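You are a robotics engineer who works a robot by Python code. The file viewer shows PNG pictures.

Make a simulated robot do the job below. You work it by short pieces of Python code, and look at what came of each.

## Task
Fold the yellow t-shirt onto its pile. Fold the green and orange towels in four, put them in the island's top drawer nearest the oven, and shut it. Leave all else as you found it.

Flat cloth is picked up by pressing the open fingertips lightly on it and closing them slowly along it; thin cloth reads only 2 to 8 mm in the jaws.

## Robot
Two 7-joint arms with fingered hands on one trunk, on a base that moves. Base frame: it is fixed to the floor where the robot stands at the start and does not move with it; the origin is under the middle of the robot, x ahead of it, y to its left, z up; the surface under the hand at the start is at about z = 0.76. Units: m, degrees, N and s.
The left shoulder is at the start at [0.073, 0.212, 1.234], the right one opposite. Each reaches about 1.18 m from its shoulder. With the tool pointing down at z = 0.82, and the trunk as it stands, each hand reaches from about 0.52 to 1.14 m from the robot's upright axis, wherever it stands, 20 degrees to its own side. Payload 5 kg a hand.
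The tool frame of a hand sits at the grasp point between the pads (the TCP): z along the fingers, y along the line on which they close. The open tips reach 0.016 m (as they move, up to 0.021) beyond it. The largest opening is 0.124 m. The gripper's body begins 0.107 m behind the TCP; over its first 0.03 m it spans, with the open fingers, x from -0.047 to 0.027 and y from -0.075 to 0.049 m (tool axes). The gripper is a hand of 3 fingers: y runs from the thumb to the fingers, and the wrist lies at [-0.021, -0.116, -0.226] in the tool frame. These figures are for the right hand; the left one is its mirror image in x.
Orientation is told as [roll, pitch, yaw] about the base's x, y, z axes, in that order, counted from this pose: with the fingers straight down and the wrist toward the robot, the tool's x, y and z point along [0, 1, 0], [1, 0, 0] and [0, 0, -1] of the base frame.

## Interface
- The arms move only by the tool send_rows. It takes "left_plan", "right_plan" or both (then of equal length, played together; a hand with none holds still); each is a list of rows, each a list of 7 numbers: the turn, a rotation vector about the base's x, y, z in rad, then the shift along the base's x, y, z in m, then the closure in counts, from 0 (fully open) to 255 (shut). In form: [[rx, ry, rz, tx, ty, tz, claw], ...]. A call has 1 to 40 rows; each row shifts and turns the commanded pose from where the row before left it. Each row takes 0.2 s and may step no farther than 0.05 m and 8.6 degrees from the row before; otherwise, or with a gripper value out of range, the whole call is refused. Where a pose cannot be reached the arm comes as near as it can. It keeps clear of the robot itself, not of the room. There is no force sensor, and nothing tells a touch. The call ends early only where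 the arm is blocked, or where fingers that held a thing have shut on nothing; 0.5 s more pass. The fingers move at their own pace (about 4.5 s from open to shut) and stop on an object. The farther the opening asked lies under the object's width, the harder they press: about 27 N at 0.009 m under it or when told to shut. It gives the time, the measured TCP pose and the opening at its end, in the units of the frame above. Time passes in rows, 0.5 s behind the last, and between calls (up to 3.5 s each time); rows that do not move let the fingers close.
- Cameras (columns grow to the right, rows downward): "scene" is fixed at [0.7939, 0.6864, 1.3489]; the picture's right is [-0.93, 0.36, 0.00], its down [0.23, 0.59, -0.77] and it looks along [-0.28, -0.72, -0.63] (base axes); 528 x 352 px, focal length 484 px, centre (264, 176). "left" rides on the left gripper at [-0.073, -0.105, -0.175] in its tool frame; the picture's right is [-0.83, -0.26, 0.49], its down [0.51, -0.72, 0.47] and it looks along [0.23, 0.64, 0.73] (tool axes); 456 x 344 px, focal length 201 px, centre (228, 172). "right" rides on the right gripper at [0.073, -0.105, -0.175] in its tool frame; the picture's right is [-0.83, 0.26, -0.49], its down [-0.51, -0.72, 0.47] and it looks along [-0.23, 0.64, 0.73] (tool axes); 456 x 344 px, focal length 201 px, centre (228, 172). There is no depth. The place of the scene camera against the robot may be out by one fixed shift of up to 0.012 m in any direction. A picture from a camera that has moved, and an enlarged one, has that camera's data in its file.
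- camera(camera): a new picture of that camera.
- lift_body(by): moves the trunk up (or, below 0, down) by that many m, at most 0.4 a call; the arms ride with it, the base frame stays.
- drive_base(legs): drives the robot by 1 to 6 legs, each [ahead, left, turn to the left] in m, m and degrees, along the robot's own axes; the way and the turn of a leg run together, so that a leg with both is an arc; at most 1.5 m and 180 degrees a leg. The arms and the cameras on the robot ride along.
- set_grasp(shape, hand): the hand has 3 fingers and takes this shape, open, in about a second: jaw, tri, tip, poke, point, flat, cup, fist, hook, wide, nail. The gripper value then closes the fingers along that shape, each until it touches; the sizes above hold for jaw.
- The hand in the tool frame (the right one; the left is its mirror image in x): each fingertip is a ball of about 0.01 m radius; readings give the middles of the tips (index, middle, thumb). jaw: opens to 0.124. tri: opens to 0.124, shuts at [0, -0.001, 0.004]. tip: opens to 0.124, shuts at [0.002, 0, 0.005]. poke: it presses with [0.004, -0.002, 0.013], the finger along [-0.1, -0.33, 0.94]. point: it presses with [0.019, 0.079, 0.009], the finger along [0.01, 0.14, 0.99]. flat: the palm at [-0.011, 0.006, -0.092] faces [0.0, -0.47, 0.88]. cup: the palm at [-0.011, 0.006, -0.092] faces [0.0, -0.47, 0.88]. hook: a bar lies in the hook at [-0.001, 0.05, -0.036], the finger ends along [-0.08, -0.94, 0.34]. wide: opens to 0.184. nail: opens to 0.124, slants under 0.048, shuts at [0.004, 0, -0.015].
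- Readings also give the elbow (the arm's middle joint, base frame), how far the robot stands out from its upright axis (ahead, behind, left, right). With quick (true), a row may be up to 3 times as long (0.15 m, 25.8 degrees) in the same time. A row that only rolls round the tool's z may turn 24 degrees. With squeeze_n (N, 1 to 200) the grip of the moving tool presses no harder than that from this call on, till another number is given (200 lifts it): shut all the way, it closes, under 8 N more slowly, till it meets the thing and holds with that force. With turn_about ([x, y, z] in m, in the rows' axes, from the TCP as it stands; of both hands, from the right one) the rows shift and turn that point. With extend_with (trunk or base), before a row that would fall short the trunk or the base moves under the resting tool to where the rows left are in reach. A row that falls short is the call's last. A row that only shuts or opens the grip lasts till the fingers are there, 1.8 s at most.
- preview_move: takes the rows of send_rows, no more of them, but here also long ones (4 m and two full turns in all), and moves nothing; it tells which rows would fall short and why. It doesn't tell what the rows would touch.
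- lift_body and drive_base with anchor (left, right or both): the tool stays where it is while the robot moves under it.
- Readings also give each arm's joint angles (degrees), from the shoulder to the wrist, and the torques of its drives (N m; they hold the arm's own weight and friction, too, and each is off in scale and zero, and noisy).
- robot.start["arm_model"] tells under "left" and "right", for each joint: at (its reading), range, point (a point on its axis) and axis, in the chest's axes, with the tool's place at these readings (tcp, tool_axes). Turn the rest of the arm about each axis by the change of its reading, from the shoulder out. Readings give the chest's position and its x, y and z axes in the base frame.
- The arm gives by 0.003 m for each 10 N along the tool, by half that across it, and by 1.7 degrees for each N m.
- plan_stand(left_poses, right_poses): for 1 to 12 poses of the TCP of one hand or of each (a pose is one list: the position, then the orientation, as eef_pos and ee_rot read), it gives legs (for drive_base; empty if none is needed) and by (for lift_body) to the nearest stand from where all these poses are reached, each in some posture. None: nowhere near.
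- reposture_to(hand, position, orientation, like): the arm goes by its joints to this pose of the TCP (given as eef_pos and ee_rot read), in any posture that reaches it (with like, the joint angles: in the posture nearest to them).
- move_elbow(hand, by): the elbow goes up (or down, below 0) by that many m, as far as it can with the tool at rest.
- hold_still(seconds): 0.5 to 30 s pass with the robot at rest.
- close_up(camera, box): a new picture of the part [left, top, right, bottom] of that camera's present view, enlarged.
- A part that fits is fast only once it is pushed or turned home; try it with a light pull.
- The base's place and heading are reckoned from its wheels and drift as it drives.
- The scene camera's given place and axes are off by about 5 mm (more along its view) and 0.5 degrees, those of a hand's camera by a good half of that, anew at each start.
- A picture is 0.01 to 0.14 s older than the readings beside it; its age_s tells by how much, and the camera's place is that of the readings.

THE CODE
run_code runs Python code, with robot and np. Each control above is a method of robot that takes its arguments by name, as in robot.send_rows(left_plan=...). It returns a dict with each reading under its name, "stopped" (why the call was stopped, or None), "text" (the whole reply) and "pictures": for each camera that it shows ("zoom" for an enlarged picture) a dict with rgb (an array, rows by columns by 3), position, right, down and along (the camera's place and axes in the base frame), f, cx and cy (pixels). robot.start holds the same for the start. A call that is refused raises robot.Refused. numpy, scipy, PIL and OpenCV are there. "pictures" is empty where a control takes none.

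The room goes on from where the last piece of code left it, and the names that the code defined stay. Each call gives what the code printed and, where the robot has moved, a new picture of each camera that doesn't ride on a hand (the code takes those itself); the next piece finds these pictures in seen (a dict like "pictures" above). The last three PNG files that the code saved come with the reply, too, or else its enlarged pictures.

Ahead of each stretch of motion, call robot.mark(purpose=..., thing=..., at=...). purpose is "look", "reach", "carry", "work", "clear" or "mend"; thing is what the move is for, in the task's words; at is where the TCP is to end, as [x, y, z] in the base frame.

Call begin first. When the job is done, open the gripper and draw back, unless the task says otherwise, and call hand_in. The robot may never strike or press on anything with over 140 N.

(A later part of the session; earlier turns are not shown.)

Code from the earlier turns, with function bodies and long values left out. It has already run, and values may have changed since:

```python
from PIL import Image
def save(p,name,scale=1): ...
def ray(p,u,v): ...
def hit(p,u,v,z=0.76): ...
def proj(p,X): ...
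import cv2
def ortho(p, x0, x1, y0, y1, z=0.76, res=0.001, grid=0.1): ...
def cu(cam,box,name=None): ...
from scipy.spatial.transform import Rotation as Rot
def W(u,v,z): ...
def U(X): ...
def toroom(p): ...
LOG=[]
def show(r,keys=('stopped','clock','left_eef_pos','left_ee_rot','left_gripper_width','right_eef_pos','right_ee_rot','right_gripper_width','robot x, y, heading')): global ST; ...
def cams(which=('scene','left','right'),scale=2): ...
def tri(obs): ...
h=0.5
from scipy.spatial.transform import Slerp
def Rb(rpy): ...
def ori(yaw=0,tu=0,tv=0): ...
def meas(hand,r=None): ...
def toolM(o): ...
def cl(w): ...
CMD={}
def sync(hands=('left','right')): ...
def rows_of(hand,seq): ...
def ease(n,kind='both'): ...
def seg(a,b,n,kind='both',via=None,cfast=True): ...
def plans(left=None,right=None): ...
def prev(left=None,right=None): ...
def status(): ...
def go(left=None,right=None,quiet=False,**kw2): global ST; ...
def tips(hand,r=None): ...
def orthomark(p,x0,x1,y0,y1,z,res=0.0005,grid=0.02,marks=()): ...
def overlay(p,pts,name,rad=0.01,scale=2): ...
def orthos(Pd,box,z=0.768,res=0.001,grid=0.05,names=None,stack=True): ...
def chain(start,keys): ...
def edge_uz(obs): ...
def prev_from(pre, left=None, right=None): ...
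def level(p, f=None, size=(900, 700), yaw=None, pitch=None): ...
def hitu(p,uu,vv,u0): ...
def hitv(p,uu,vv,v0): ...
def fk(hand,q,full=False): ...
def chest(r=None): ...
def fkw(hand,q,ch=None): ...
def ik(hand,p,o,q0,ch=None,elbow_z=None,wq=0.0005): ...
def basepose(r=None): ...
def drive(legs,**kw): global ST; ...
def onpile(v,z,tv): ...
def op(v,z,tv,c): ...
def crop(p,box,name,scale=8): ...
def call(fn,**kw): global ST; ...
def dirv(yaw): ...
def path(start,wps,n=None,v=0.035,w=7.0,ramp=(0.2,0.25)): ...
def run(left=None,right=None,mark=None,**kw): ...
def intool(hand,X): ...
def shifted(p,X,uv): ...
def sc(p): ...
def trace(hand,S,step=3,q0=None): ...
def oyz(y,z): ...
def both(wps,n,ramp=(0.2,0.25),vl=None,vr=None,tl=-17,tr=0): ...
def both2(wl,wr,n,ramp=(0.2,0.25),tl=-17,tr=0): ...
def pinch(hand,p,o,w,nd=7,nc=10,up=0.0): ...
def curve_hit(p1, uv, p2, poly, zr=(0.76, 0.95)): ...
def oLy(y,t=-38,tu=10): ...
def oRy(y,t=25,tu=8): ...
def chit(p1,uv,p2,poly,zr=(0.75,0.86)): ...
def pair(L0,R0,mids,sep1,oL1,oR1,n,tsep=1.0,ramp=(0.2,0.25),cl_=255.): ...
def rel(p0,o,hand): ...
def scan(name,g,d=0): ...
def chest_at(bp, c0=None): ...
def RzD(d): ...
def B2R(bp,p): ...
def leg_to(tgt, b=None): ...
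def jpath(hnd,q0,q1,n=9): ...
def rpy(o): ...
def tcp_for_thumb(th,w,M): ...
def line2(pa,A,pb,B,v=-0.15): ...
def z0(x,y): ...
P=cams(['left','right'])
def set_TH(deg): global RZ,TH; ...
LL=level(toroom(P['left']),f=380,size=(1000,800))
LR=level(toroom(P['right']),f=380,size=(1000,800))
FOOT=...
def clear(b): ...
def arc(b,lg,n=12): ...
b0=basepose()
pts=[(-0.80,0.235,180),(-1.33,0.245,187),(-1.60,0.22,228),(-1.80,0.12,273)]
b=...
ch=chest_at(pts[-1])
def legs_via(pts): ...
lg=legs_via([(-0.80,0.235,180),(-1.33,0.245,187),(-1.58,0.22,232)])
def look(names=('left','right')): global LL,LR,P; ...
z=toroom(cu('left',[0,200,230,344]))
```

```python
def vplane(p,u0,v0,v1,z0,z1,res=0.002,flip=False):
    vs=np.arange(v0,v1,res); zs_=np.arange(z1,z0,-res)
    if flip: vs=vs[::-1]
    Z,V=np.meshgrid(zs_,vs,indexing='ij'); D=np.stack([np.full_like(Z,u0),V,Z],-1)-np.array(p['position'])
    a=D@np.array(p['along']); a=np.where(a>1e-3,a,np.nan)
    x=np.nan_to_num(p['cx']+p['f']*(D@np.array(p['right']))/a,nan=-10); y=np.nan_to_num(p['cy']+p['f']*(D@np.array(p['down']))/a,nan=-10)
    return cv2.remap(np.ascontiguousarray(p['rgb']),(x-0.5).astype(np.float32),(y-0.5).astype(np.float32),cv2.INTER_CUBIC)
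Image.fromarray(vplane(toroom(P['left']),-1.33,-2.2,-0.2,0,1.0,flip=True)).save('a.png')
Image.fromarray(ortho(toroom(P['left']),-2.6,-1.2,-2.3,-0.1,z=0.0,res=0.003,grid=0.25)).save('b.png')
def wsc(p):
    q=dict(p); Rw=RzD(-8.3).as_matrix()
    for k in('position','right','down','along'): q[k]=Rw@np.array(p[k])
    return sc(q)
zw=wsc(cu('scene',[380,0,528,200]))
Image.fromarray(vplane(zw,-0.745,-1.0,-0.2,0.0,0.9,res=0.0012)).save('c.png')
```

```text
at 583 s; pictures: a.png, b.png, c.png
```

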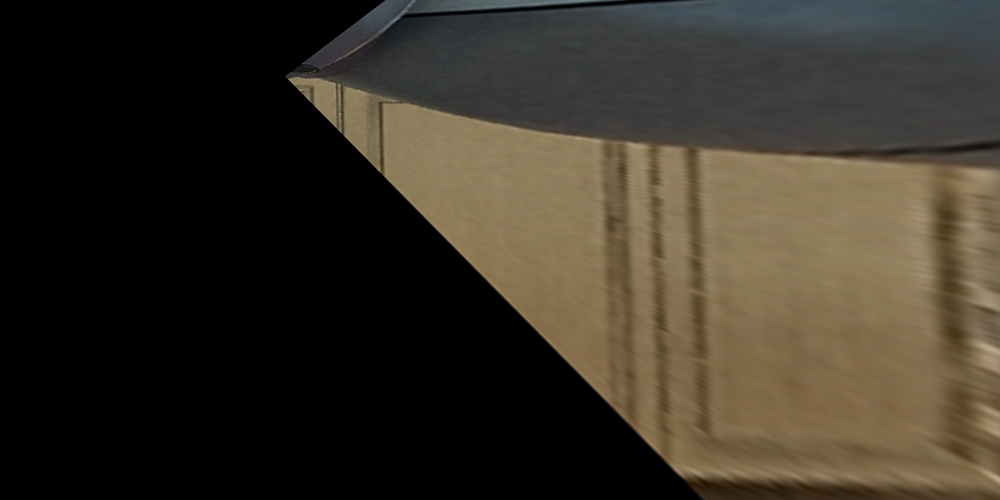

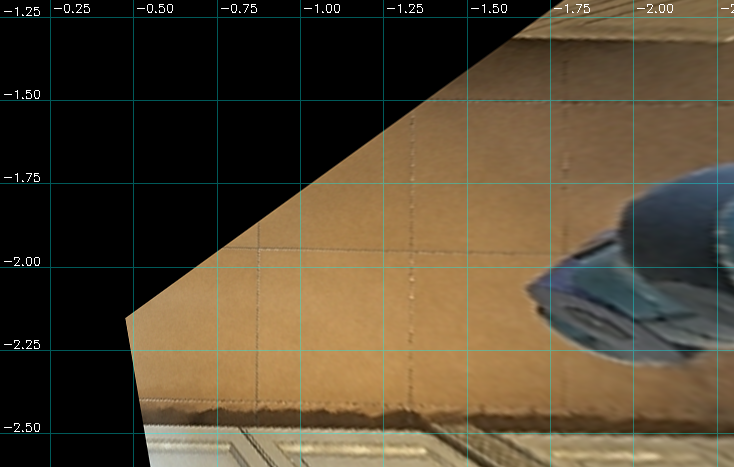

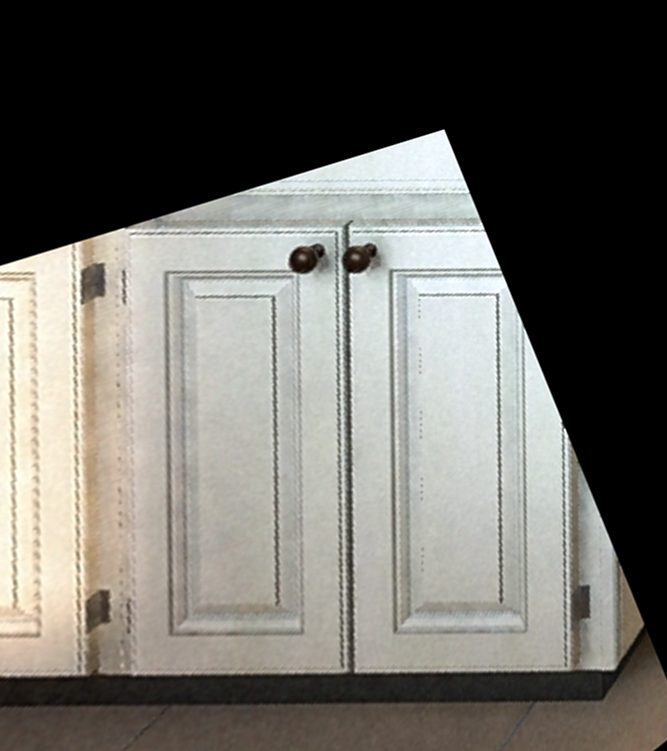

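```python
print(LOG[-1]['text'][-420:]); print({k:v for k,v in LOG[-1].items() if not k.startswith(('left','right','text'))})
def clear(b):
    F=np.array([B2R(b,[x,y,0])[:2] for x,y in FOOT])
    F=np.r_[F,(F+np.roll(F,1,0))/2]
    def box(u0,u1,v0,v1): return np.hypot(np.maximum(np.maximum(u0-F[:,0],F[:,0]-u1),0),np.maximum(np.maximum(v0-F[:,1],F[:,1]-v1),0)).min()
    return box(-1.365,-0.71,-2.1,-0.24),(0.71-F[:,1]).min(),(F[:,0]+2.33).min(),box(0.31,0.9,-0.345,1.1)
b0=basepose(); b0[2]%=360
pts=[(-1.30,0.235,183),(-0.40,0.225,180),(-0.10,0.03,235)]
b=b0
for t in pts:
    lg=leg_to(t,b); C=np.array([clear(x) for x in arc(b,lg)]); print(np.round(lg,3),C.min(0).round(3),C[:,0].round(2)); b=t
for st in [(-0.10,0.03,235),(-0.15,0.05,250),(-0.1,-0.05,240)]:
  ch=chest_at(st); print(st,np.round(clear(st),2),'L',B2R(st,[0.57,0.21,0.88]).round(2),'R',B2R(st,[0.53,-0.21,0.835]).round(2))
  for nm,o in (('yh',oyz([0,-1,0],[-1,0,0])),('yv',oyz([-0.3,0,1],[-1,0,-0.3])),('y45',oyz([-0.15,-0.7,0.7],[-1,0,-0.2]))):
    q=[9,4,2,142,2,-48,3]
    for p in ([-0.63,-0.58,0.755],[-0.73,-0.58,0.755],[-0.40,-0.58,0.755]):
        q,e,er,pp=ik('left',np.array(p),o,q,ch); print('  ',nm,p,q.round(0),round(e,4),'elbow',pp[3].round(2),'wrist',pp[5].round(2))
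  q=[0,5,0,141,0,-35,6]
  for p,o in (([-0.58,-0.55,1.08],RzD(260)*ori(0,35)),([-0.58,-0.62,0.88],RzD(270)*ori(0,30)),([-0.58,-0.48,0.74],RzD(270)*ori(0,30))):
        q,e,er,pp=ik('right',np.array(p),o,q,ch); print('   R',p,q.round(0),round(e,4),'elbow',pp[3].round(2),'wrist',pp[5].round(2))
```

```text
int angles: [-1.2, 4.7, 0.7, 140.9, -1.4, -35.3, 6.0]
right_joint torques: [1.66, 0.93, -0.46, 25.1, 0.17, 1.83, 0.16]
right_elbow: [-1.714, 0.3249, 0.8001]
trunk travel left (down, up): [-0.431, 0.133]
robot x, y, heading: [-1.572, 0.086, -123.6]
stands out: [0.62, 0.26, 0.32, 0.32]
chest position: [-1.6045, 0.0358, 1.2453]
chest axes: [[-0.491, -0.739, -0.4612], [0.8329, -0.5535, 0.0003], [-0.2555, -0.384, 0.8873]]
{'stopped': None, 'clock': 582.0, 'trunk travel left (down, up)': [-0.431, 0.133], 'robot x, y, heading': [-1.572, 0.086, -123.6], 'stands out': [0.62, 0.26, 0.32, 0.32], 'chest position': [-1.6045, 0.0358, 1.2453], 'chest axes': [[-0.491, -0.739, -0.4612], [0.8329, -0.5535, 0.0003], [-0.2555, -0.384, 0.8873]]}
[ -0.246   0.106 -48.6  ] [0.137 0.121 0.179 1.343] [0.14 0.14 0.15 0.15 0.16 0.16 0.16 0.16 0.16 0.15 0.15 0.15]
[-0.9    0.034 -3.   ] [0.151 0.149 0.494 0.45 ] [0.15 0.15 0.15 0.15 0.15 0.15 0.15 0.15 0.15 0.16 0.16 0.17]
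[-0.183  0.324 55.   ] [0.    0.184 1.335 0.091] [0.12 0.07 0.01 0.   0.   0.   0.   0.02 0.   0.   0.   0.03]
(-0.1, 0.03, 235) [0.03 0.38 1.65 0.09] L [-0.25 -0.56  0.88] R [-0.58 -0.28  0.84]
   yh [-0.63, -0.58, 0.755] [ 33.  -4. -17.  84.  44.  -1.  43.] 0.0001 elbow [-0.05 -0.2   0.77] wrist [-0.4  -0.46  0.73]
   yh [-0.73, -0.58, 0.755] [ 42. -11. -19.  70.  43.   4.  42.] 0.0 elbow [-0.14 -0.22  0.79] wrist [-0.5  -0.46  0.73]
   yh [-0.4, -0.58, 0.755] [ 17.  19. -16. 104.  52.   2.  53.] 0.0 elbow [ 0.18 -0.2   0.78] wrist [-0.17 -0.46  0.73]
   yv [-0.63, -0.58, 0.755] [ 52.  16. -41.  68. -11.  40.  41.] 0.0001 elbow [-0.   -0.4   0.82] wrist [-0.38 -0.6   0.71]
   yv [-0.73, -0.58, 0.755] [ 60.   6. -42.  52. -11.  43.  39.] 0.0 elbow [-0.11 -0.4   0.85] wrist [-0.48 -0.6   0.71]
   yv [-0.4, -0.58, 0.755] [ 35.  36. -33.  88.  -6.  45.  43.] 0.0 elbow [ 0.2  -0.37  0.85] wrist [-0.15 -0.6   0.71]
   y45 [-0.63, -0.58, 0.755] [ 42.   9. -32.  77.  13.  21.  48.] 0.0001 elbow [-0.01 -0.31  0.78] wrist [-0.39 -0.51  0.7 ]
   y45 [-0.73, -0.58, 0.755] [ 50.   0. -33.  62.  12.  24.  46.] 0.0 elbow [-0.11 -0.32  0.81] wrist [-0.49 -0.51  0.7 ]
   y45 [-0.4, -0.58, 0.755] [ 24.  29. -25.  96.  17.  25.  54.] 0.0 elbow [ 0.21 -0.29  0.81] wrist [-0.16 -0.51  0.7 ]
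   R [-0.58, -0.55, 1.08] [ 55.   8. -10. 126.  23. -78.   0.] 0.0 elbow [-0.51 -0.08  0.83] wrist [-0.56 -0.33  1.2 ]
   R [-0.58, -0.62, 0.88] [ 48.   9. -14. 106.  33. -58. -16.] 0.0 elbow [-0.49 -0.04  0.8 ] wrist [-0.6  -0.41  1.02]
   R [-0.58, -0.48, 0.74] [ 28.  18. -10. 111.  43. -44. -26.] 0.0 elbow [-0.45  0.14  0.78] wrist [-0.6  -0.27  0.88]
(-0.15, 0.05, 250) [0.08 0.36 1.7  0.13] L [-0.15 -0.56  0.88] R [-0.53 -0.38  0.84]
   yh [-0.63, -0.58, 0.755] [ 39.  -2. -34.  79.  46.   1.  49.] 0.0001 elbow [-0.05 -0.2   0.77] wrist [-0.4  -0.46  0.73]
   yh [-0.73, -0.58, 0.755] [ 46. -11. -36.  64.  45.   6.  48.] 0.0 elbow [-0.14 -0.22  0.8 ] wrist [-0.5  -0.46  0.73]
   yh [-0.4, -0.58, 0.755] [ 30.  25. -35.  99.  53.   4.  59.] 0.0 elbow [ 0.18 -0.2   0.79] wrist [-0.17 -0.46  0.73]
   yv [-0.63, -0.58, 0.755] [ 58.   8. -50.  59. -16.  46.  47.] 0.0001 elbow [-0.03 -0.36  0.84] wrist [-0.38 -0.6   0.71]
   yv [-0.73, -0.58, 0.755] [ 65.  -5. -50.  41. -16.  50.  43.] 0.0 elbow [-0.15 -0.36  0.87] wrist [-0.48 -0.6   0.71]
   yv [-0.4, -0.58, 0.755] [ 47.  30. -45.  80. -12.  50.  51.] 0.0 elbow [ 0.17 -0.33  0.84] wrist [-0.15 -0.6   0.71]
   y45 [-0.63, -0.58, 0.755] [ 48.   6. -45.  70.   8.  24.  56.] 0.0001 elbow [-0.02 -0.29  0.8 ] wrist [-0.39 -0.51  0.7 ]
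   y45 [-0.73, -0.58, 0.755] [ 55.  -5. -45.  55.   8.  27.  53.] 0.0 elbow [-0.12 -0.3   0.83] wrist [-0.49 -0.51  0.7 ]
   y45 [-0.4, -0.58, 0.755] [ 37.  29. -42.  90.  12.  27.  62.] 0.0 elbow [ 0.19 -0.26  0.82] wrist [-0.16 -0.51  0.7 ]
   R [-0.58, -0.55, 1.08] [ 49.  16.  -1. 135.  19. -82.   7.] 0.0 elbow [-0.56 -0.1   0.82] wrist [-0.56 -0.33  1.2 ]
   R [-0.58, -0.62, 0.88] [ 40.  16.  -5. 115.  28. -58.  -6.] 0.0 elbow [-0.54 -0.03  0.79] wrist [-0.6  -0.41  1.02]
   R [-0.58, -0.48, 0.74] [ 16.  22.  -0. 119.  35. -39. -14.] 0.0 elbow [-0.52  0.16  0.79] wrist [-0.6  -0.27  0.88]
(-0.1, -0.05, 240) [0.06 0.46 1.68 0.08] L [-0.2  -0.65  0.88] R [-0.55 -0.4   0.83]
   yh [-0.63, -0.58, 0.755] [ 27. -10. -22.  87.  40.  -1.  40.] 0.0001 elbow [-0.05 -0.2   0.77] wrist [-0.4  -0.46  0.73]
   yh [-0.73, -0.58, 0.755] [ 35. -17. -23.  73.  39.   5.  39.] 0.0 elbow [-0.13 -0.23  0.79] wrist [-0.5  -0.46  0.73]
   yh [-0.4, -0.58, 0.755] [ 13.  14. -21. 108.  48.   1.  49.] 0.0 elbow [ 0.18 -0.2   0.78] wrist [-0.17 -0.46  0.73]
   yv [-0.63, -0.58, 0.755] [ 49.  13. -47.  75. -10.  35.  37.] 0.0001 elbow [ 0.02 -0.44  0.81] wrist [-0.38 -0.6   0.71]
   yv [-0.73, -0.58, 0.755] [ 56.   2. -48.  59. -11.  38.  35.] 0.0 elbow [-0.09 -0.44  0.83] wrist [-0.48 -0.6   0.71]
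   yv [-0.4, -0.58, 0.755] [ 33.  34. -40.  94.  -6.  41.  38.] 0.0 elbow [ 0.23 -0.41  0.83] wrist [-0.15 -0.6   0.71]
   y45 [-0.63, -0.58, 0.755] [ 37.   4. -37.  81.  12.  19.  42.] 0.0001 elbow [ 0.01 -0.32  0.77] wrist [-0.39 -0.51  0.7 ]
   y45 [-0.73, -0.58, 0.755] [ 44.  -5. -37.  66.  11.  22.  40.] 0.0 elbow [-0.09 -0.33  0.79] wrist [-0.49 -0.51  0.7 ]
   y45 [-0.4, -0.58, 0.755] [ 21.  26. -31. 101.  16.  23.  48.] 0.0 elbow [ 0.22 -0.31  0.8 ] wrist [-0.16 -0.51  0.7 ]
   R [-0.58, -0.55, 1.08] [ 47.  21.  -2. 138.  30. -80.   8.] 0.0 elbow [-0.56 -0.09  0.83] wrist [-0.56 -0.33  1.2 ]
   R [-0.58, -0.62, 0.88] [ 38.  21.  -8. 119.  37. -57. -10.] 0.0 elbow [-0.52 -0.03  0.8 ] wrist [-0.6  -0.41  1.02]
   R [-0.58, -0.48, 0.74] [ 14.  29.  -3. 120.  48. -37. -22.] 0.0 elbow [-0.49  0.16  0.82] wrist [-0.6  -0.27  0.88]
at 583 s; pictures: none, as the robot has not moved
```

```python
from scipy.optimize import minimize
start=(-1.30,0.235,183); goal=(-0.22,0.04,262)
def mk(x): return [tuple(x[0:3]*[1,1,100]),tuple(x[3:6]*[1,1,100]),goal]
def cost(x):
    b=start; m=[]
    for t in mk(x):
        lg=leg_to(t,b); m+=[clear(y) for y in arc(b,lg,10)]; b=t
    m=np.array(m).ravel(); return np.sum(np.exp(-(m-0.1)/0.015))
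s=minimize(cost,np.array([-0.14,0.22,1.85,-0.10,0.2,2.45]),method='Nelder-Mead',options=dict(maxfev=500,xatol=0.003,fatol=0.05))
pts=[start]+mk(s.x); b=b0
for t in pts:
    lg=leg_to(t,b); C=np.array([clear(x) for x in arc(b,lg)]); print(np.round(t,3),np.round(lg,3),C.min(0).round(3)); b=t
```

```text
[ -1.3     0.235 183.   ] [ -0.246   0.106 -48.6  ] [0.137 0.121 0.179 1.343]
[-1.07000e-01  2.23000e-01  1.81331e+02] [-1.192  0.057 -1.669] [0.15  0.15  0.519 0.153]
[-1.98000e-01  2.78000e-01  2.83964e+02] [ 1.30000e-02 -1.22000e-01  1.02633e+02] [0.101 0.128 1.556 0.125]
[-2.20e-01  4.00e-02  2.62e+02] [  0.238  -0.034 -21.964] [0.101 0.166 1.721 0.137]
at 583 s; pictures: none, as the robot has not moved
```

```python
lg=legs_via([(-1.30,0.235,183),(-0.15,0.225,183)]); print(np.round(lg,3))
robot.mark(purpose='mend',thing='green and orange towels',at=[float(x) for x in W(*B2R((-0.15,0.225,183),[0.53,-0.21,0.835]))])
drive(lg); print(ST['right_fingertips'],ST['clock'])
look(); PD=P
```

```text
[[ -0.246   0.106 -48.6  ]
 [ -1.148   0.07    0.   ]]
base [-1.66e-01  2.39e-01 -1.76e+02] stands out [0.62, 0.26, 0.32, 0.32]
[[0.0117, 0.0082, 0.0052], [-0.0156, 0.0079, 0.0059], [0.0014, -0.0151, 0.0053]] 592.2
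at 593 s; pictures: scene, left.png, right.png
```

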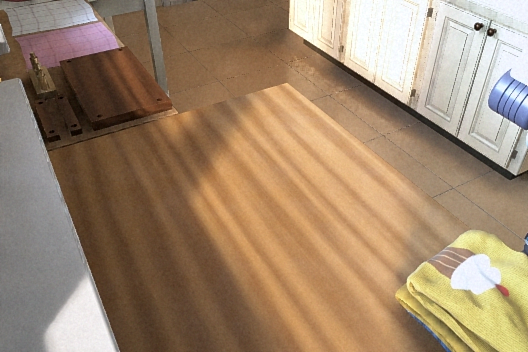

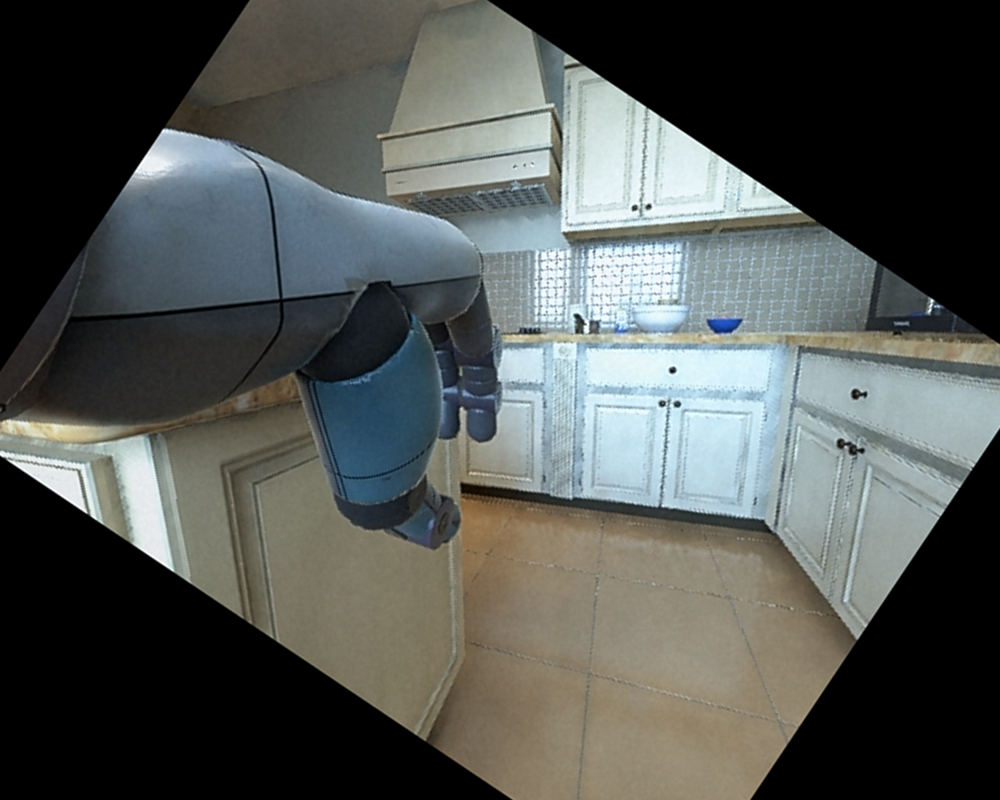

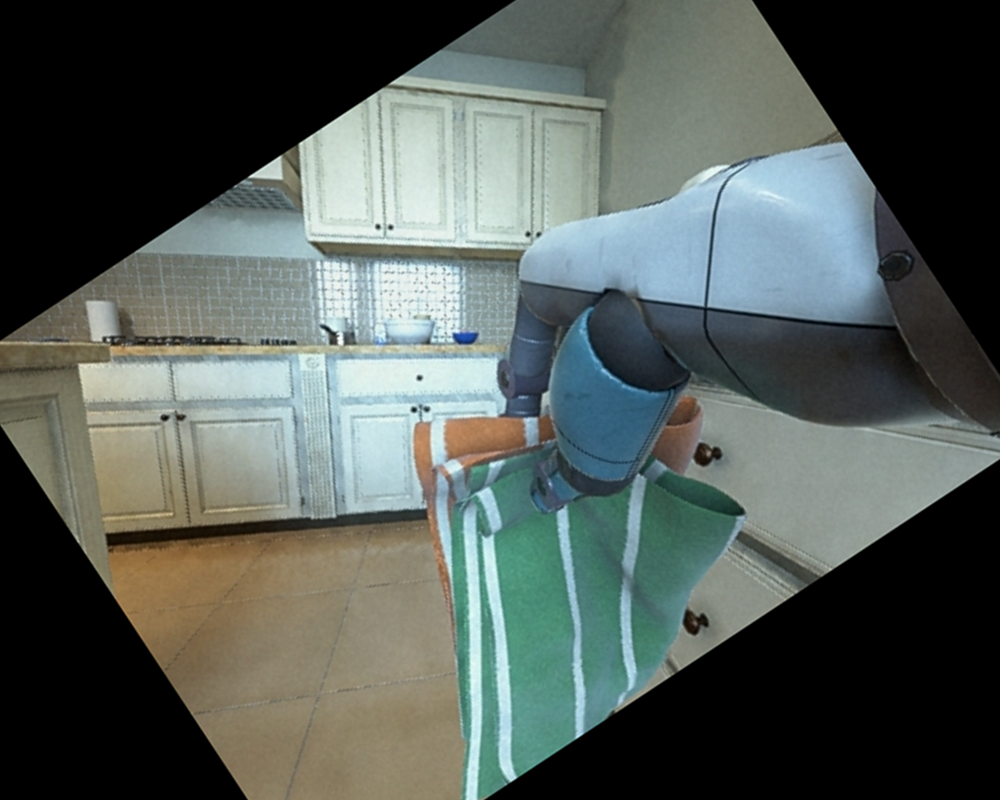

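```python
print(LL['position'])
for uv in [(463,662),(428,738)]: print('end panel floor',hit(LL,*uv,0).round(3))
print('far corner',tri([(LL,462,520),(LR,95,490)]))
for v0 in (-0.255,-0.27):
    print(v0,'near corner',hitv(LL,155,437,v0).round(3),hitv(LL,187,580,v0).round(3),'counter corner',hitv(LL,100,441,v0+0.025).round(3))
print('drawer corner',[hitu(LL,95,458,u).round(3) for u in (-0.72,-0.745,-0.77)])
print('tiles',[hit(LL,*uv,0).round(3) for uv in [(602,530),(598,576),(588,673),(580,790),(470,645),(790,724)]])
print('knob',hitv(LR,700,455,0.75))
```

```text
[-0.53543151  0.07225717  0.9535    ]
end panel floor [-1.409 -0.322  0.   ]
end panel floor [-1.19  -0.318  0.   ]
far corner (array([-1.08773356, -0.14624469,  0.67312504]), [[14.6, -19.0], [-26.3, 25.2]])
-0.255 near corner [-0.716 -0.255  0.875] [-0.722 -0.255  0.754] counter corner [-0.674 -0.23   0.887]
-0.27 near corner [-0.725 -0.27   0.872] [-0.73  -0.27   0.744] counter corner [-0.681 -0.245  0.883]
drawer corner [array([-0.72 , -0.341,  0.849]), array([-0.745, -0.397,  0.835]), array([-0.77 , -0.453,  0.82 ])]
tiles [array([-2.303,  0.023,  0.   ]), array([-1.936,  0.028,  0.   ]), array([-1.484,  0.028,  0.   ]), array([-1.195,  0.037,  0.   ]), array([-1.472, -0.326,  0.   ]), array([-1.492,  0.514,  0.   ])]
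knob [-1.02448842  0.75        0.73081161]
at 593 s; pictures: none, as the robot has not moved
```

```python
lg=legs_via([(-0.10,0.225,194),(-0.12,0.22,262),(-0.20,0.02,262)]); print(np.round(lg,3))
robot.mark(purpose='carry',thing='green and orange towels',at=[float(x) for x in W(*B2R((-0.20,0.02,262),[0.53,-0.21,0.835]))])
drive(lg); print(ST['right_fingertips'],ST['clock']); status()
look(); PE=P
```

```text
[[-6.30e-02  2.50e-02  1.00e+01]
 [ 1.80e-02 -1.20e-02  6.80e+01]
 [ 2.09e-01 -5.10e-02  0.00e+00]]
base [-2.09e-01  2.10e-02 -9.93e+01] stands out [0.62, 0.26, 0.32, 0.32]
[[0.0117, 0.0082, 0.0052], [-0.0156, 0.0079, 0.0059], [0.0014, -0.0151, 0.0053]] 616.4
left uvz [-0.0897 -0.5792  0.8795] err mm [0. 0. 0.] rot err [0. 0. 0.] w 0.0394 
   q [8.8, 4.1, 1.8, 142.1, 1.8, -48.4, 3.1] tq [6.87, 6.05, 2.58, 11.73, 0.04, 1.77, 0.44] 
   tips [[-0.009, 0.0285, 0.0053], [0.0162, 0.0296, 0.0048], [0.0002, -0.0314, 0.0032]] elbow [0.048 0.024 0.773]
right uvz [-0.4974 -0.4688  0.8358] err mm [0. 0. 0.] rot err [0. 0. 0.] w 0.0 
   q [-1.2, 4.7, 0.7, 140.9, -1.4, -35.3, 6.0] tq [1.89, 0.72, -0.17, 25.31, 0.04, 1.65, 0.11] 
   tips [[0.0117, 0.0082, 0.0052], [-0.0156, 0.0079, 0.0059], [0.0014, -0.0151, 0.0053]] elbow [-0.431  0.186  0.801]
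stopped None clock 616.4 chest [-0.212 -0.034  1.245]
at 617 s; pictures: scene, left.png, right.png
```

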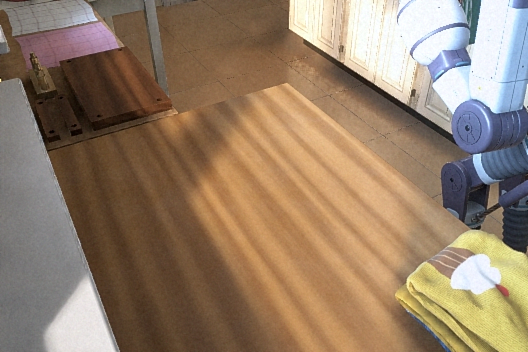

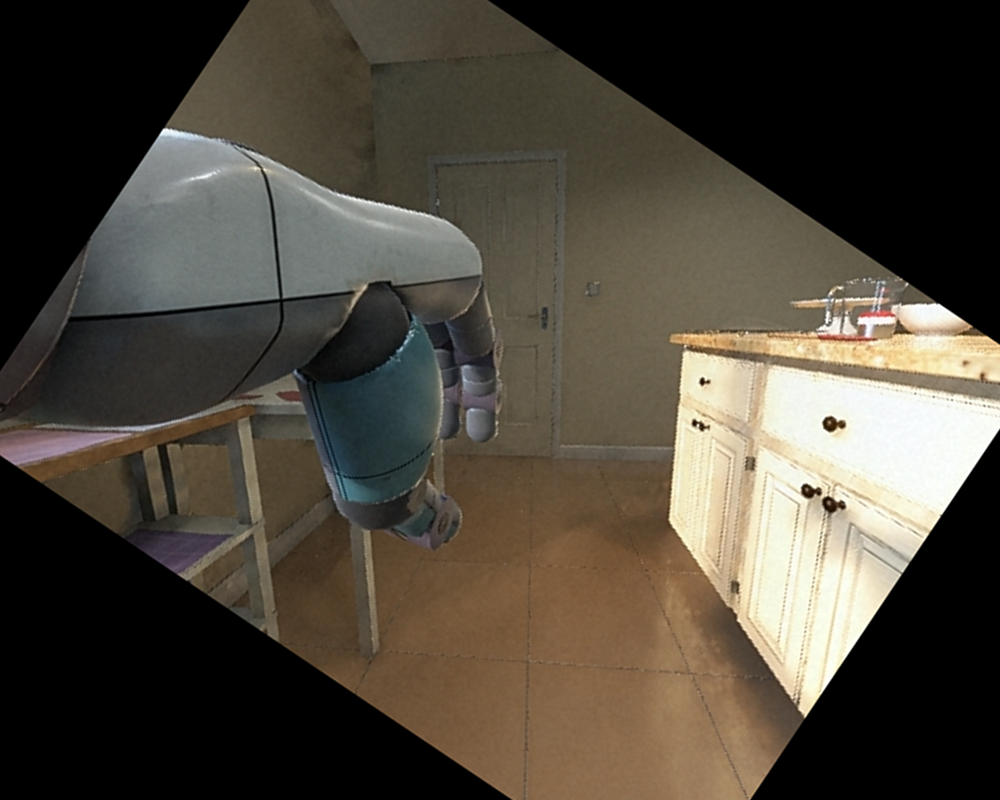

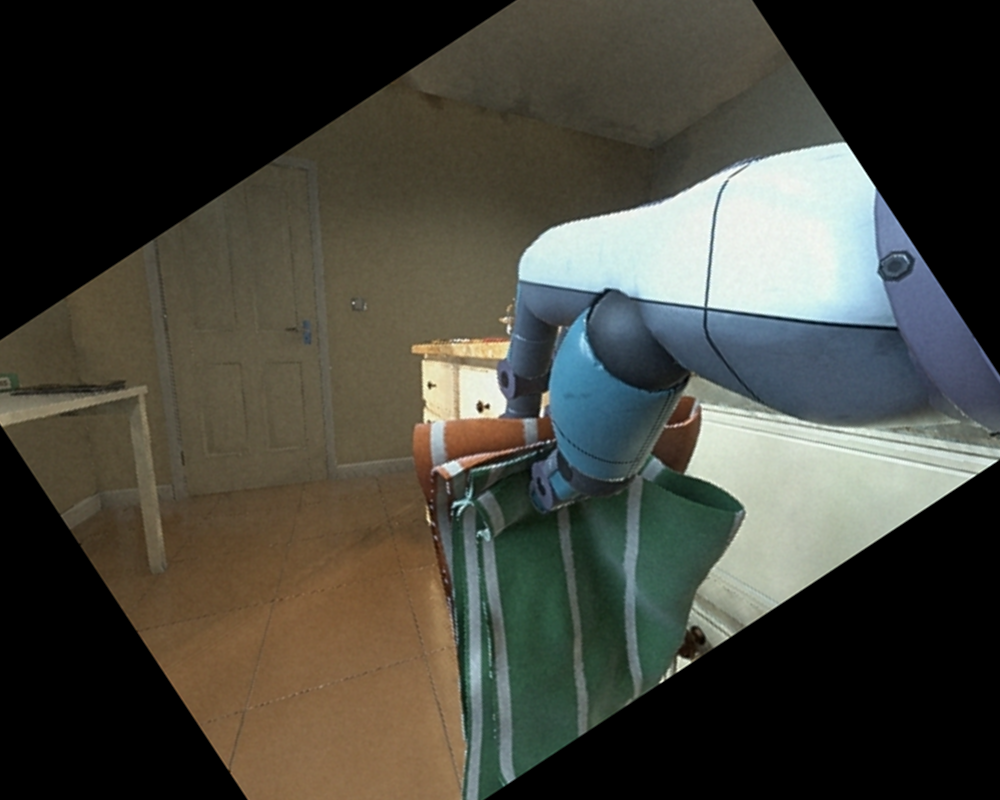

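```python
print('knob2',tri([(LL,829,425),(LR,482,407)]))
print('knob3',tri([(LL,703,382),(LR,431,386)]))
print('counter end',tri([(LL,670,337),(LR,411,347)]))
print('tiles L',[hit(LL,*uv,0).round(3) for uv in [(531,500),(528,660),(526,790),(610,490),(690,672),(745,790),(380,651),(760,678)]])
print('tiles R',[hit(LR,*uv,0).round(3) for uv in [(295,520),(272,602),(232,765),(403,568),(428,655),(458,790)]])
for z in (0.755,0.77): print(z,'knob2',hit(LL,829,425,z).round(3),hit(LR,482,407,z).round(3))
print('door knobs 1',[hitu(LR,692,642,u).round(3) for u in (-0.68,-0.70,-0.72)])
print('drawer top edge',[hitu(LR,*uv,-0.725).round(3) for uv in [(700,402),(850,432),(985,460)]], 'bottom edge',[hitu(LR,*uv,-0.725).round(3) for uv in [(715,575),(765,610)]])
z=toroom(cu('left',[360,0,456,72],'a.png')); cu('left',[330,40,456,160],'b.png')
```

```text
knob2 (array([-0.70857554, -1.1298554 ,  0.76272358]), [[-1.2, 5.5], [0.4, -4.5]])
knob3 (array([-0.71349876, -1.67752539,  0.76406725]), [[-0.8, 5.5], [0.2, -5.0]])
counter end (array([-0.69601192, -1.95930072,  0.90566063]), [[-0.6, 4.9], [0.0, -4.6]])
tiles L [array([-0.162, -2.411,  0.   ]), array([-0.144, -1.34 ,  0.   ]), array([-0.139, -1.019,  0.   ]), array([-0.64 , -2.583,  0.   ]), array([-0.602, -1.333, -0.   ]), array([-0.6  , -1.052,  0.   ]), array([ 0.302, -1.34 ,  0.   ]), array([-0.788, -1.328,  0.   ])]
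tiles R [array([-0.153, -2.406,  0.   ]), array([-0.137, -1.729,  0.   ]), array([-0.135, -1.16 ,  0.   ]), array([-0.595, -1.754,  0.   ]), array([-0.591, -1.282, -0.   ]), array([-0.571, -0.921,  0.   ])]
0.755 knob2 [-0.769 -1.208  0.755] [-0.701 -1.112  0.755]
0.77 knob2 [-0.721 -1.145  0.77 ] [-0.669 -1.029  0.77 ]
door knobs 1 [array([-0.68 , -0.509,  0.629]), array([-0.7  , -0.524,  0.61 ]), array([-0.72 , -0.539,  0.591])]
drawer top edge [array([-0.725, -0.556,  0.845]), array([-0.725, -0.434,  0.84 ]), array([-0.725, -0.372,  0.838])] bottom edge [array([-0.725, -0.524,  0.675]), array([-0.725, -0.476,  0.671])]
at 617 s; pictures: a.png, b.png
```

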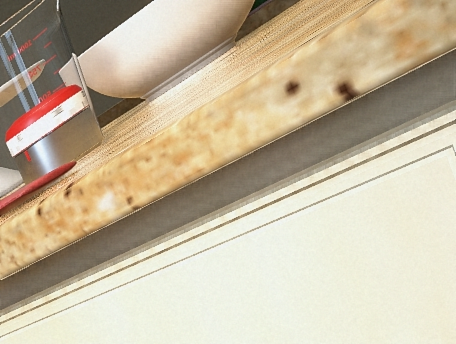

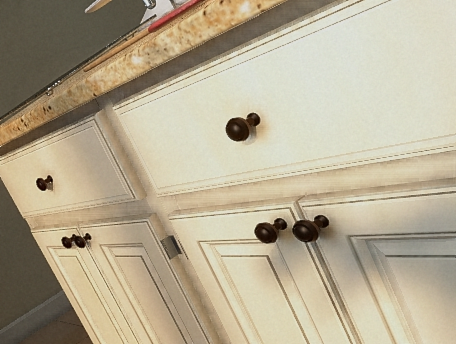

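```python
oK=oyz([0,-1,0],[-1,0,0]); pK0=np.array([-0.60,-0.555,0.766])
oRw=RzD(255)*ori(0,18); pRw=np.array([-0.53,-0.58,1.10])
R=path(CMD['right'],[((-0.505,-0.55,0.95),RzD(259)*ori(0,32),255.),(pRw,oRw,255.)],n=15,w=100)
L=path(CMD['left'],[(pK0,oK,cl(0.062))],n=24,w=100)
# keep the left hand low as it passes under the towels
L=path(CMD['left'],[((-0.33,-0.60,0.795),Slerp([0,1],Rot.concatenate([CMD['left'][1],oK]))(0.6),cl(0.062)),(pK0,oK,cl(0.062))],n=24,w=7)
R+=[R[-1]]*9
trace('left',L,3); trace('right',R[:15],3)
for i in range(0,24,2):
    cam=L[i][0]+toolM(L[i][1])@[-0.073,-0.105,-0.175]; top=L[i][0]+toolM(L[i][1])@[0,0.05,-0.11]
    print(i,'L',L[i][0].round(2),'cam',cam.round(2),'knuckle',top.round(2),'stack bottom',(R[i][0]+[0,-0.02,-0.2]).round(2))
prev(L,R)
```

```text
0 [-0.097 -0.581  0.876] q [  9.   8.   2. 141.   8. -48.   3.] err 0.0 0.0 elbow [0.08 0.02 0.77] wrist [-0.02 -0.36  0.98]
3 [-0.141 -0.589  0.855] q [ 11.   6.   0. 137.  13. -48.   7.] err 0.0 0.0 elbow [0.06 0.   0.77] wrist [-0.04 -0.38  0.96]
6 [-0.212 -0.597  0.827] q [ 14.   2.  -2. 130.  21. -46.  11.] err 0.0 0.0 elbow [ 0.02 -0.01  0.76] wrist [-0.07 -0.41  0.93]
9 [-0.286 -0.6    0.804] q [ 16.  -1.  -5. 123.  31. -43.  15.] err 0.0 0.0 elbow [-0.01 -0.02  0.76] wrist [-0.11 -0.44  0.89]
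12 [-0.365 -0.599  0.789] q [ 18.  -5.  -9. 114.  40. -39.  16.] err 0.0 0.0 elbow [-0.04 -0.04  0.76] wrist [-0.16 -0.45  0.84]
15 [-0.448 -0.589  0.777] q [ 19.  -8. -13. 106.  47. -33.  15.] err 0.0 0.0 elbow [-0.08 -0.04  0.76] wrist [-0.23 -0.46  0.81]
18 [-0.528 -0.573  0.769] q [ 21. -11. -18.  98.  58. -27.  12.] err 0.0 0.0 elbow [-0.11 -0.05  0.77] wrist [-0.31 -0.45  0.77]
21 [-0.582 -0.56   0.766] q [ 23. -13. -22.  91.  69. -22.   6.] err 0.0 0.0 elbow [-0.12 -0.07  0.77] wrist [-0.36 -0.44  0.75]
23 [-0.6   -0.555  0.766] q [ 24. -13. -23.  89.  74. -20.   3.] err 0.0 0.0 elbow [-0.13 -0.07  0.77] wrist [-0.37 -0.44  0.74]
0 [-0.497 -0.475  0.842] q [  0.   0.   0. 141.  -5. -38.   6.] err 0.0 0.0 elbow [-0.4   0.17  0.79] wrist [-0.47 -0.24  0.94]
3 [-0.5   -0.515  0.887] q [ 11.   2.  -0. 143.  -4. -53.   5.] err 0.0 0.0 elbow [-0.42  0.08  0.77] wrist [-0.47 -0.29  1.  ]
6 [-0.505 -0.55   0.95 ] q [ 25.   3.  -0. 144.  -0. -72.   4.] err 0.0 0.0 elbow [-0.45 -0.03  0.76] wrist [-0.48 -0.33  1.08]
9 [-0.514 -0.57   1.018] q [ 42.   3.  -0. 143.  -1. -94.   4.] err 0.0 0.0 elbow [-0.47 -0.16  0.78] wrist [-0.49 -0.37  1.17]
12 [-0.526 -0.579  1.081] q [  55.    3.    1.  140.   -1. -111.    3.] err 0.0 0.0 elbow [-0.49 -0.26  0.83] wrist [-0.5  -0.39  1.25]
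14 [-0.53 -0.58  1.1 ] q [  60.   -3.    4.  138.   -6. -115.   -4.] err 0.0001 0.0 elbow [-0.45 -0.3   0.85] wrist [-0.5  -0.4   1.28]
0 L [-0.1  -0.58  0.88] cam [-0.12 -0.38  0.95] knuckle [-0.09 -0.56  0.99] stack bottom [-0.5  -0.5   0.64]
2 L [-0.12 -0.59  0.86] cam [-0.13 -0.39  0.95] knuckle [-0.1  -0.57  0.98] stack bottom [-0.5  -0.52  0.67]
4 L [-0.16 -0.59  0.85] cam [-0.15 -0.4   0.95] knuckle [-0.12 -0.58  0.96] stack bottom [-0.5  -0.55  0.71]
6 L [-0.21 -0.6   0.83] cam [-0.18 -0.42  0.94] knuckle [-0.15 -0.6   0.93] stack bottom [-0.5  -0.57  0.75]
8 L [-0.26 -0.6   0.81] cam [-0.2  -0.43  0.93] knuckle [-0.18 -0.61  0.9 ] stack bottom [-0.51 -0.58  0.8 ]
10 L [-0.31 -0.6   0.8 ] cam [-0.22 -0.44  0.92] knuckle [-0.22 -0.62  0.88] stack bottom [-0.52 -0.59  0.84]
12 L [-0.37 -0.6   0.79] cam [-0.25 -0.45  0.9 ] knuckle [-0.27 -0.63  0.85] stack bottom [-0.53 -0.6   0.88]
14 L [-0.42 -0.59  0.78] cam [-0.29 -0.46  0.89] knuckle [-0.32 -0.63  0.83] stack bottom [-0.53 -0.6   0.9 ]
16 L [-0.48 -0.58  0.77] cam [-0.33 -0.46  0.87] knuckle [-0.37 -0.63  0.81] stack bottom [-0.53 -0.6   0.9 ]
18 L [-0.53 -0.57  0.77] cam [-0.37 -0.46  0.86] knuckle [-0.42 -0.62  0.79] stack bottom [-0.53 -0.6   0.9 ]
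20 L [-0.57 -0.56  0.77] cam [-0.4  -0.45  0.85] knuckle [-0.46 -0.61  0.78] stack bottom [-0.53 -0.6   0.9 ]
22 L [-0.59 -0.56  0.77] cam [-0.42 -0.45  0.84] knuckle [-0.48 -0.61  0.77] stack bottom [-0.53 -0.6   0.9 ]
left_plan 24 max step 0.028 5.6
right_plan 24 max step 0.024 2.4
every row is in reach
left fingertips at the last pose, as now bent (base frame): [[-0.554, -0.633, 0.772], [-0.554, -0.633, 0.748], [-0.557, -0.573, 0.767]]
right fingertips at the last pose, as now bent (base frame): [[-0.469, -0.632, 1.098], [-0.496, -0.629, 1.096], [-0.477, -0.609, 1.09]]
at 617 s; pictures: scene
```

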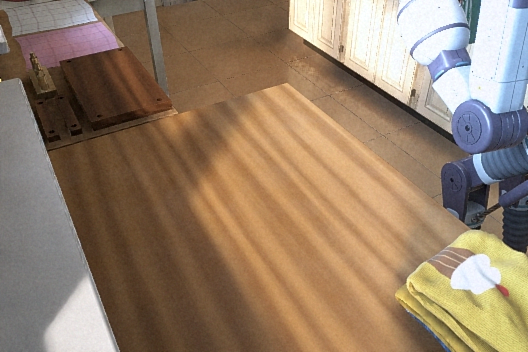

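```python
oRw=RzD(261)*ori(0,42); pRw=np.array([-0.525,-0.63,1.07])
R=path(CMD['right'],[((-0.508,-0.56,0.94),RzD(261)*ori(0,41),255.),(pRw,oRw,255.)],n=13,w=100)
R+=[R[-1]]*11
trace('right',R[:13],3)
run(L,R,mark=('reach',"island's top drawer nearest the oven",pK0))
P=cams(['left','right']); PF=P
LR=level(toroom(P['right']),f=380,size=(1000,800)); Image.fromarray(LR['rgb']).save('right.png')
ZK=toroom(cu('left',[190,120,330,260],'a.png'))
```

```text
0 [-0.498 -0.477  0.843] q [  0.   1.   0. 141.  -5. -37.   6.] err 0.0 0.0 elbow [-0.4   0.17  0.79] wrist [-0.47 -0.24  0.94]
3 [-0.503 -0.525  0.894] q [ 11.   4.  -0. 141.  -2. -47.   5.] err 0.0 0.0 elbow [-0.44  0.09  0.77] wrist [-0.48 -0.29  0.99]
6 [-0.51  -0.572  0.959] q [ 23.   6.  -0. 141.   2. -58.   5.] err 0.0 0.0 elbow [-0.47 -0.01  0.76] wrist [-0.49 -0.34  1.05]
9 [-0.519 -0.612  1.028] q [ 35.   6.  -0. 140.   3. -68.   5.] err 0.0 0.0 elbow [-0.49 -0.1   0.77] wrist [-0.5  -0.37  1.12]
12 [-0.525 -0.63   1.07 ] q [ 42.   7.   0. 139.   4. -74.   5.] err 0.0 0.0 elbow [-0.51 -0.16  0.78] wrist [-0.51 -0.39  1.16]
left_plan 24 max step 0.028 5.6
right_plan 24 max step 0.027 0.9
every row is in reach
left fingertips at the last pose, as now bent (base frame): [[-0.554, -0.633, 0.772], [-0.554, -0.633, 0.748], [-0.557, -0.573, 0.767]]
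right fingertips at the last pose, as now bent (base frame): [[-0.459, -0.681, 1.072], [-0.487, -0.681, 1.071], [-0.469, -0.664, 1.056]]
left uvz [-0.6    -0.5554  0.7657] err mm [ 0.  -0.4 -0.3] rot err [ 2.7 -2.5 -3.4] w 0.0598 
   q [31.0, -1.2, -37.7, 90.9, 35.5, -9.8, 56.5] tq [19.87, -9.29, 1.87, 13.74, -0.1, 1.34, 0.18] 
   tips [[-0.0079, 0.0404, 0.0048], [0.016, 0.0417, 0.0049], [-0.0005, -0.0422, 0.0033]] elbow [-0.048 -0.138  0.761]
right uvz [-0.5252 -0.6297  1.0695] err mm [-0.2  0.3 -0.5] rot err [-0.  -0.1 -0.1] w 0.0 
   q [41.8, 18.1, -3.2, 138.2, 8.9, -71.4, 14.3] tq [28.4, 5.52, 4.84, 15.63, -0.42, 1.73, 0.13] 
   tips [[0.0117, 0.0082, 0.0052], [-0.0156, 0.0079, 0.0059], [0.0014, -0.0151, 0.0053]] elbow [-0.593 -0.137  0.804]
stopped None clock 622.5 chest [-0.212 -0.034  1.246]
at 623 s; pictures: scene, left.png, right.png, a.png
```

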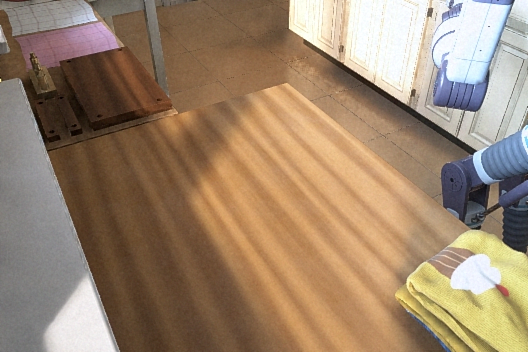

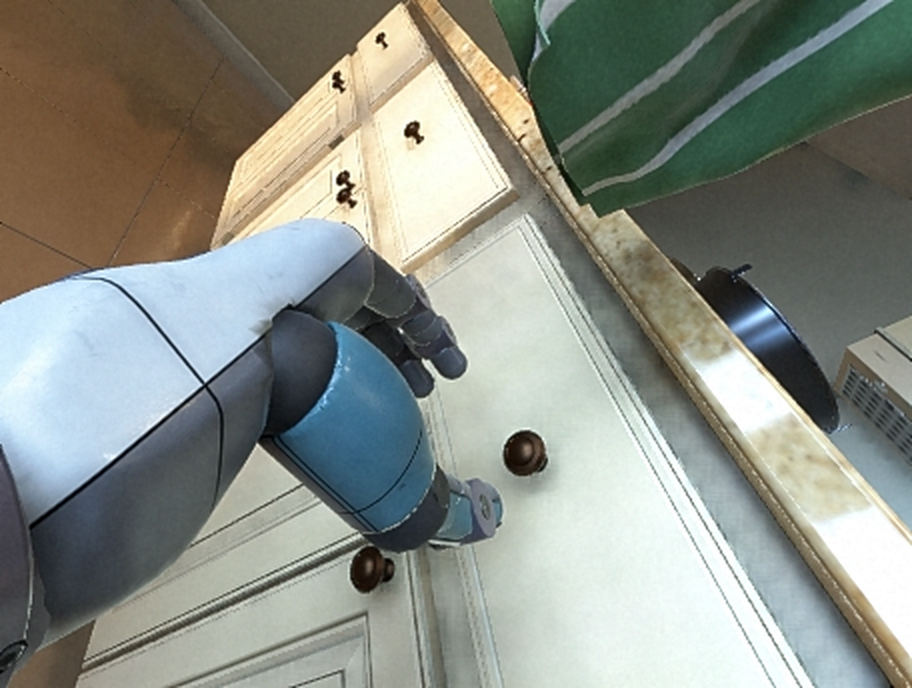

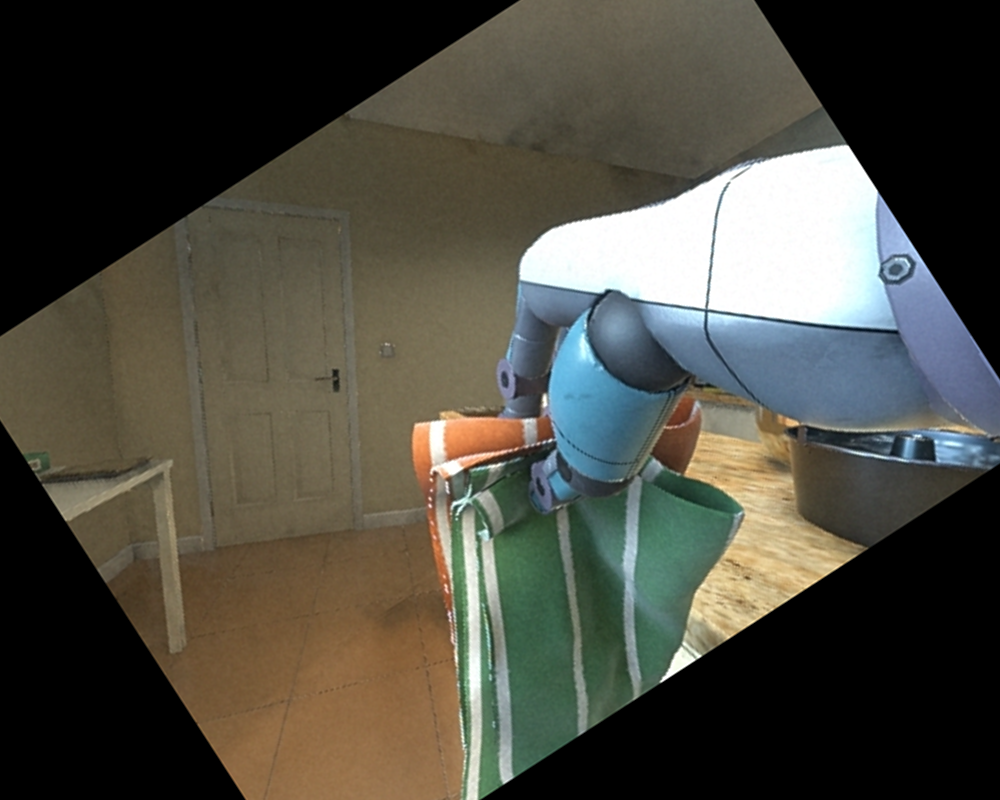

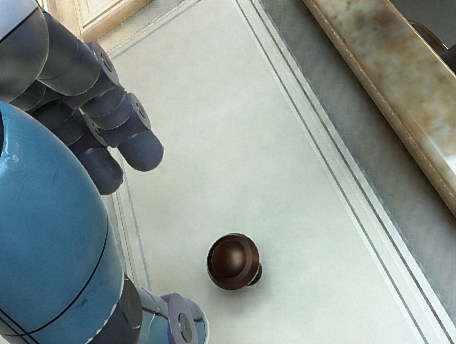

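```python
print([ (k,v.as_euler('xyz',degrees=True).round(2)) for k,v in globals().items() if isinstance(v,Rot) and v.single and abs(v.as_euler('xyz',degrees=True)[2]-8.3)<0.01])
```

```text
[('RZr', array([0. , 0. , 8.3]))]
at 623 s; pictures: none, as the robot has not moved
```

```python
RZr=RzD(4.8); sync(); 
print(toolM(CMD['left'][1]).round(3), ST['left_ee_rot'], rpy(CMD['left'][1]))
pl=toroom(P['left']); LLe=level(toroom(PE['left']),f=380,size=(1000,800))
Z2=toroom(cu('left',[150,0,250,110],'a.png')); Z1=toroom(cu('left',[235,200,295,250],'b.png')); Z3=toroom(cu('left',[150,255,220,315],'c.png'))
print('knob2',tri([(LLe,829,425),(pl,412*h,131*h)]))
print('knob3',tri([(LLe,703,382),(pl,380*h,39*h)]))
for u in (-0.69,-0.70,-0.71,-0.72): print(u,hitu(pl,523*h,452*h,u).round(4),hitu(pl,367*h,569*h,u).round(4))
```

```text
[[ 0.042  0.003 -0.999]
 [ 0.049 -0.999 -0.001]
 [-0.998 -0.049 -0.042]] [-87.6, 2.8, -85.0] [-87.6, 2.800000000000004, -85.0]
knob2 (array([-0.6933967 , -1.11030882,  0.77631651]), [[-0.6, 1.1], [0.6, -0.3]])
knob3 (array([-0.69522291, -1.63844874,  0.78304218]), [[-0.6, 1.4], [0.9, -0.4]])
-0.69 [-0.69   -0.5642  0.77  ] [-0.69   -0.5335  0.6216]
-0.7 [-0.7    -0.5684  0.7669] [-0.7    -0.5365  0.6128]
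-0.71 [-0.71   -0.5726  0.7638] [-0.71   -0.5396  0.604 ]
-0.72 [-0.72   -0.5768  0.7607] [-0.72   -0.5426  0.5953]
at 623 s; pictures: a.png, b.png, c.png
```

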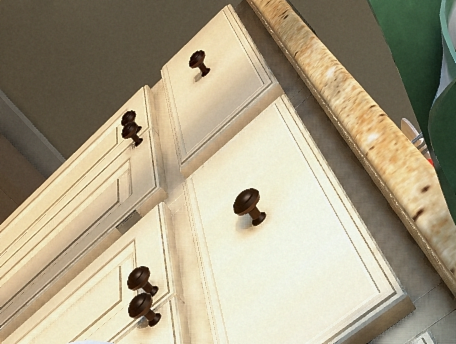

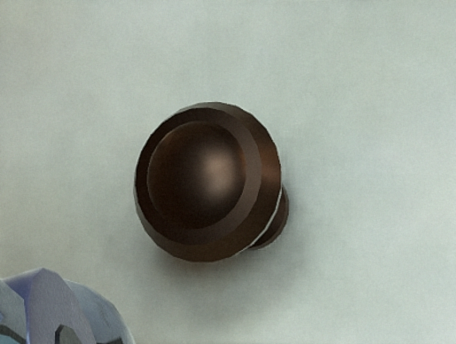

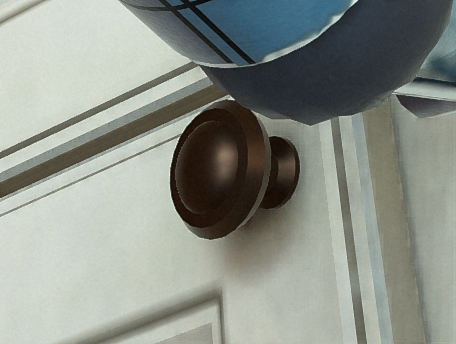

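```python
def ang(p,a,b): return np.arccos(ray(p,*a)@ray(p,*b))
K2=np.array([-0.6934,-1.110,0.7763]); d2=np.linalg.norm(K2-Z2['position'])
print('knob2 dia',ang(Z2,(235,213),(258,191))*d2)
for nm,uv in dict(front=(241,196),eq=(246.5,202),base=(259,218)).items(): print(nm,hitv(Z2,*uv,-1.110).round(4))
a1=ang(Z1,(222,102),(196,262)); print('ang1',a1, 'dist for 0.032',0.032/a1)
c=ray(Z1,209,182); 
for D in (0.030,0.032,0.034): print(D,(Z1['position']+c*D/a1).round(4))
# direction of the front: vanishing point of the long horizontal edges
def nrm(p,Q): return np.linalg.svd(np.array([ray(p,q[0]*h,q[1]*h) for q in Q]))[2][-1]
n1=nrm(pl,[(403,5),(517,192),(528,215),(815,688)]); n2=nrm(pl,[(352,60),(403,268),(486,686)])
d=np.cross(n1,n2); d/=np.linalg.norm(d); print('dir',d, np.degrees(np.arctan2(d[0],d[1])))
n1h=np.cross(n1,[0,0,1]); print(n1h/np.linalg.norm(n1h)); n2h=np.cross(n2,[0,0,1]); print(n2h/np.linalg.norm(n2h))
for nm,uv in dict(topfar=(528,215),botfar=(410,285)).items(): print(nm,hitu(pl,uv[0]*h,uv[1]*h,-0.72).round(3))
print('counter lower edge',[hit(pl,x*h,y*h,0.88).round(3) for x,y in [(620,310),(860,640)]])
```

```text
knob2 dia 0.030604511200217854
front [-0.6834 -1.11    0.7745]
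eq [-0.6912 -1.11    0.7754]
base [-0.7112 -1.11    0.776 ]
ang1 0.1085487603135915 dist for 0.032 0.2947983920549045
0.03 [-0.6736 -0.5557  0.7758]
0.032 [-0.6899 -0.5626  0.7707]
0.034 [-0.7063 -0.5694  0.7657]
dir [ 0.01182586 -0.99990933  0.006441  ] 179.322398473526
[ 0.48158979 -0.87639675  0.        ]
[-4.17763106e-04  9.99999913e-01  0.00000000e+00]
topfar [-0.72  -0.815  0.856]
botfar [-0.72  -0.83   0.696]
counter lower edge [array([-0.737, -0.661,  0.88 ]), array([-0.694, -0.43 ,  0.88 ])]
at 623 s; pictures: none, as the robot has not moved
```

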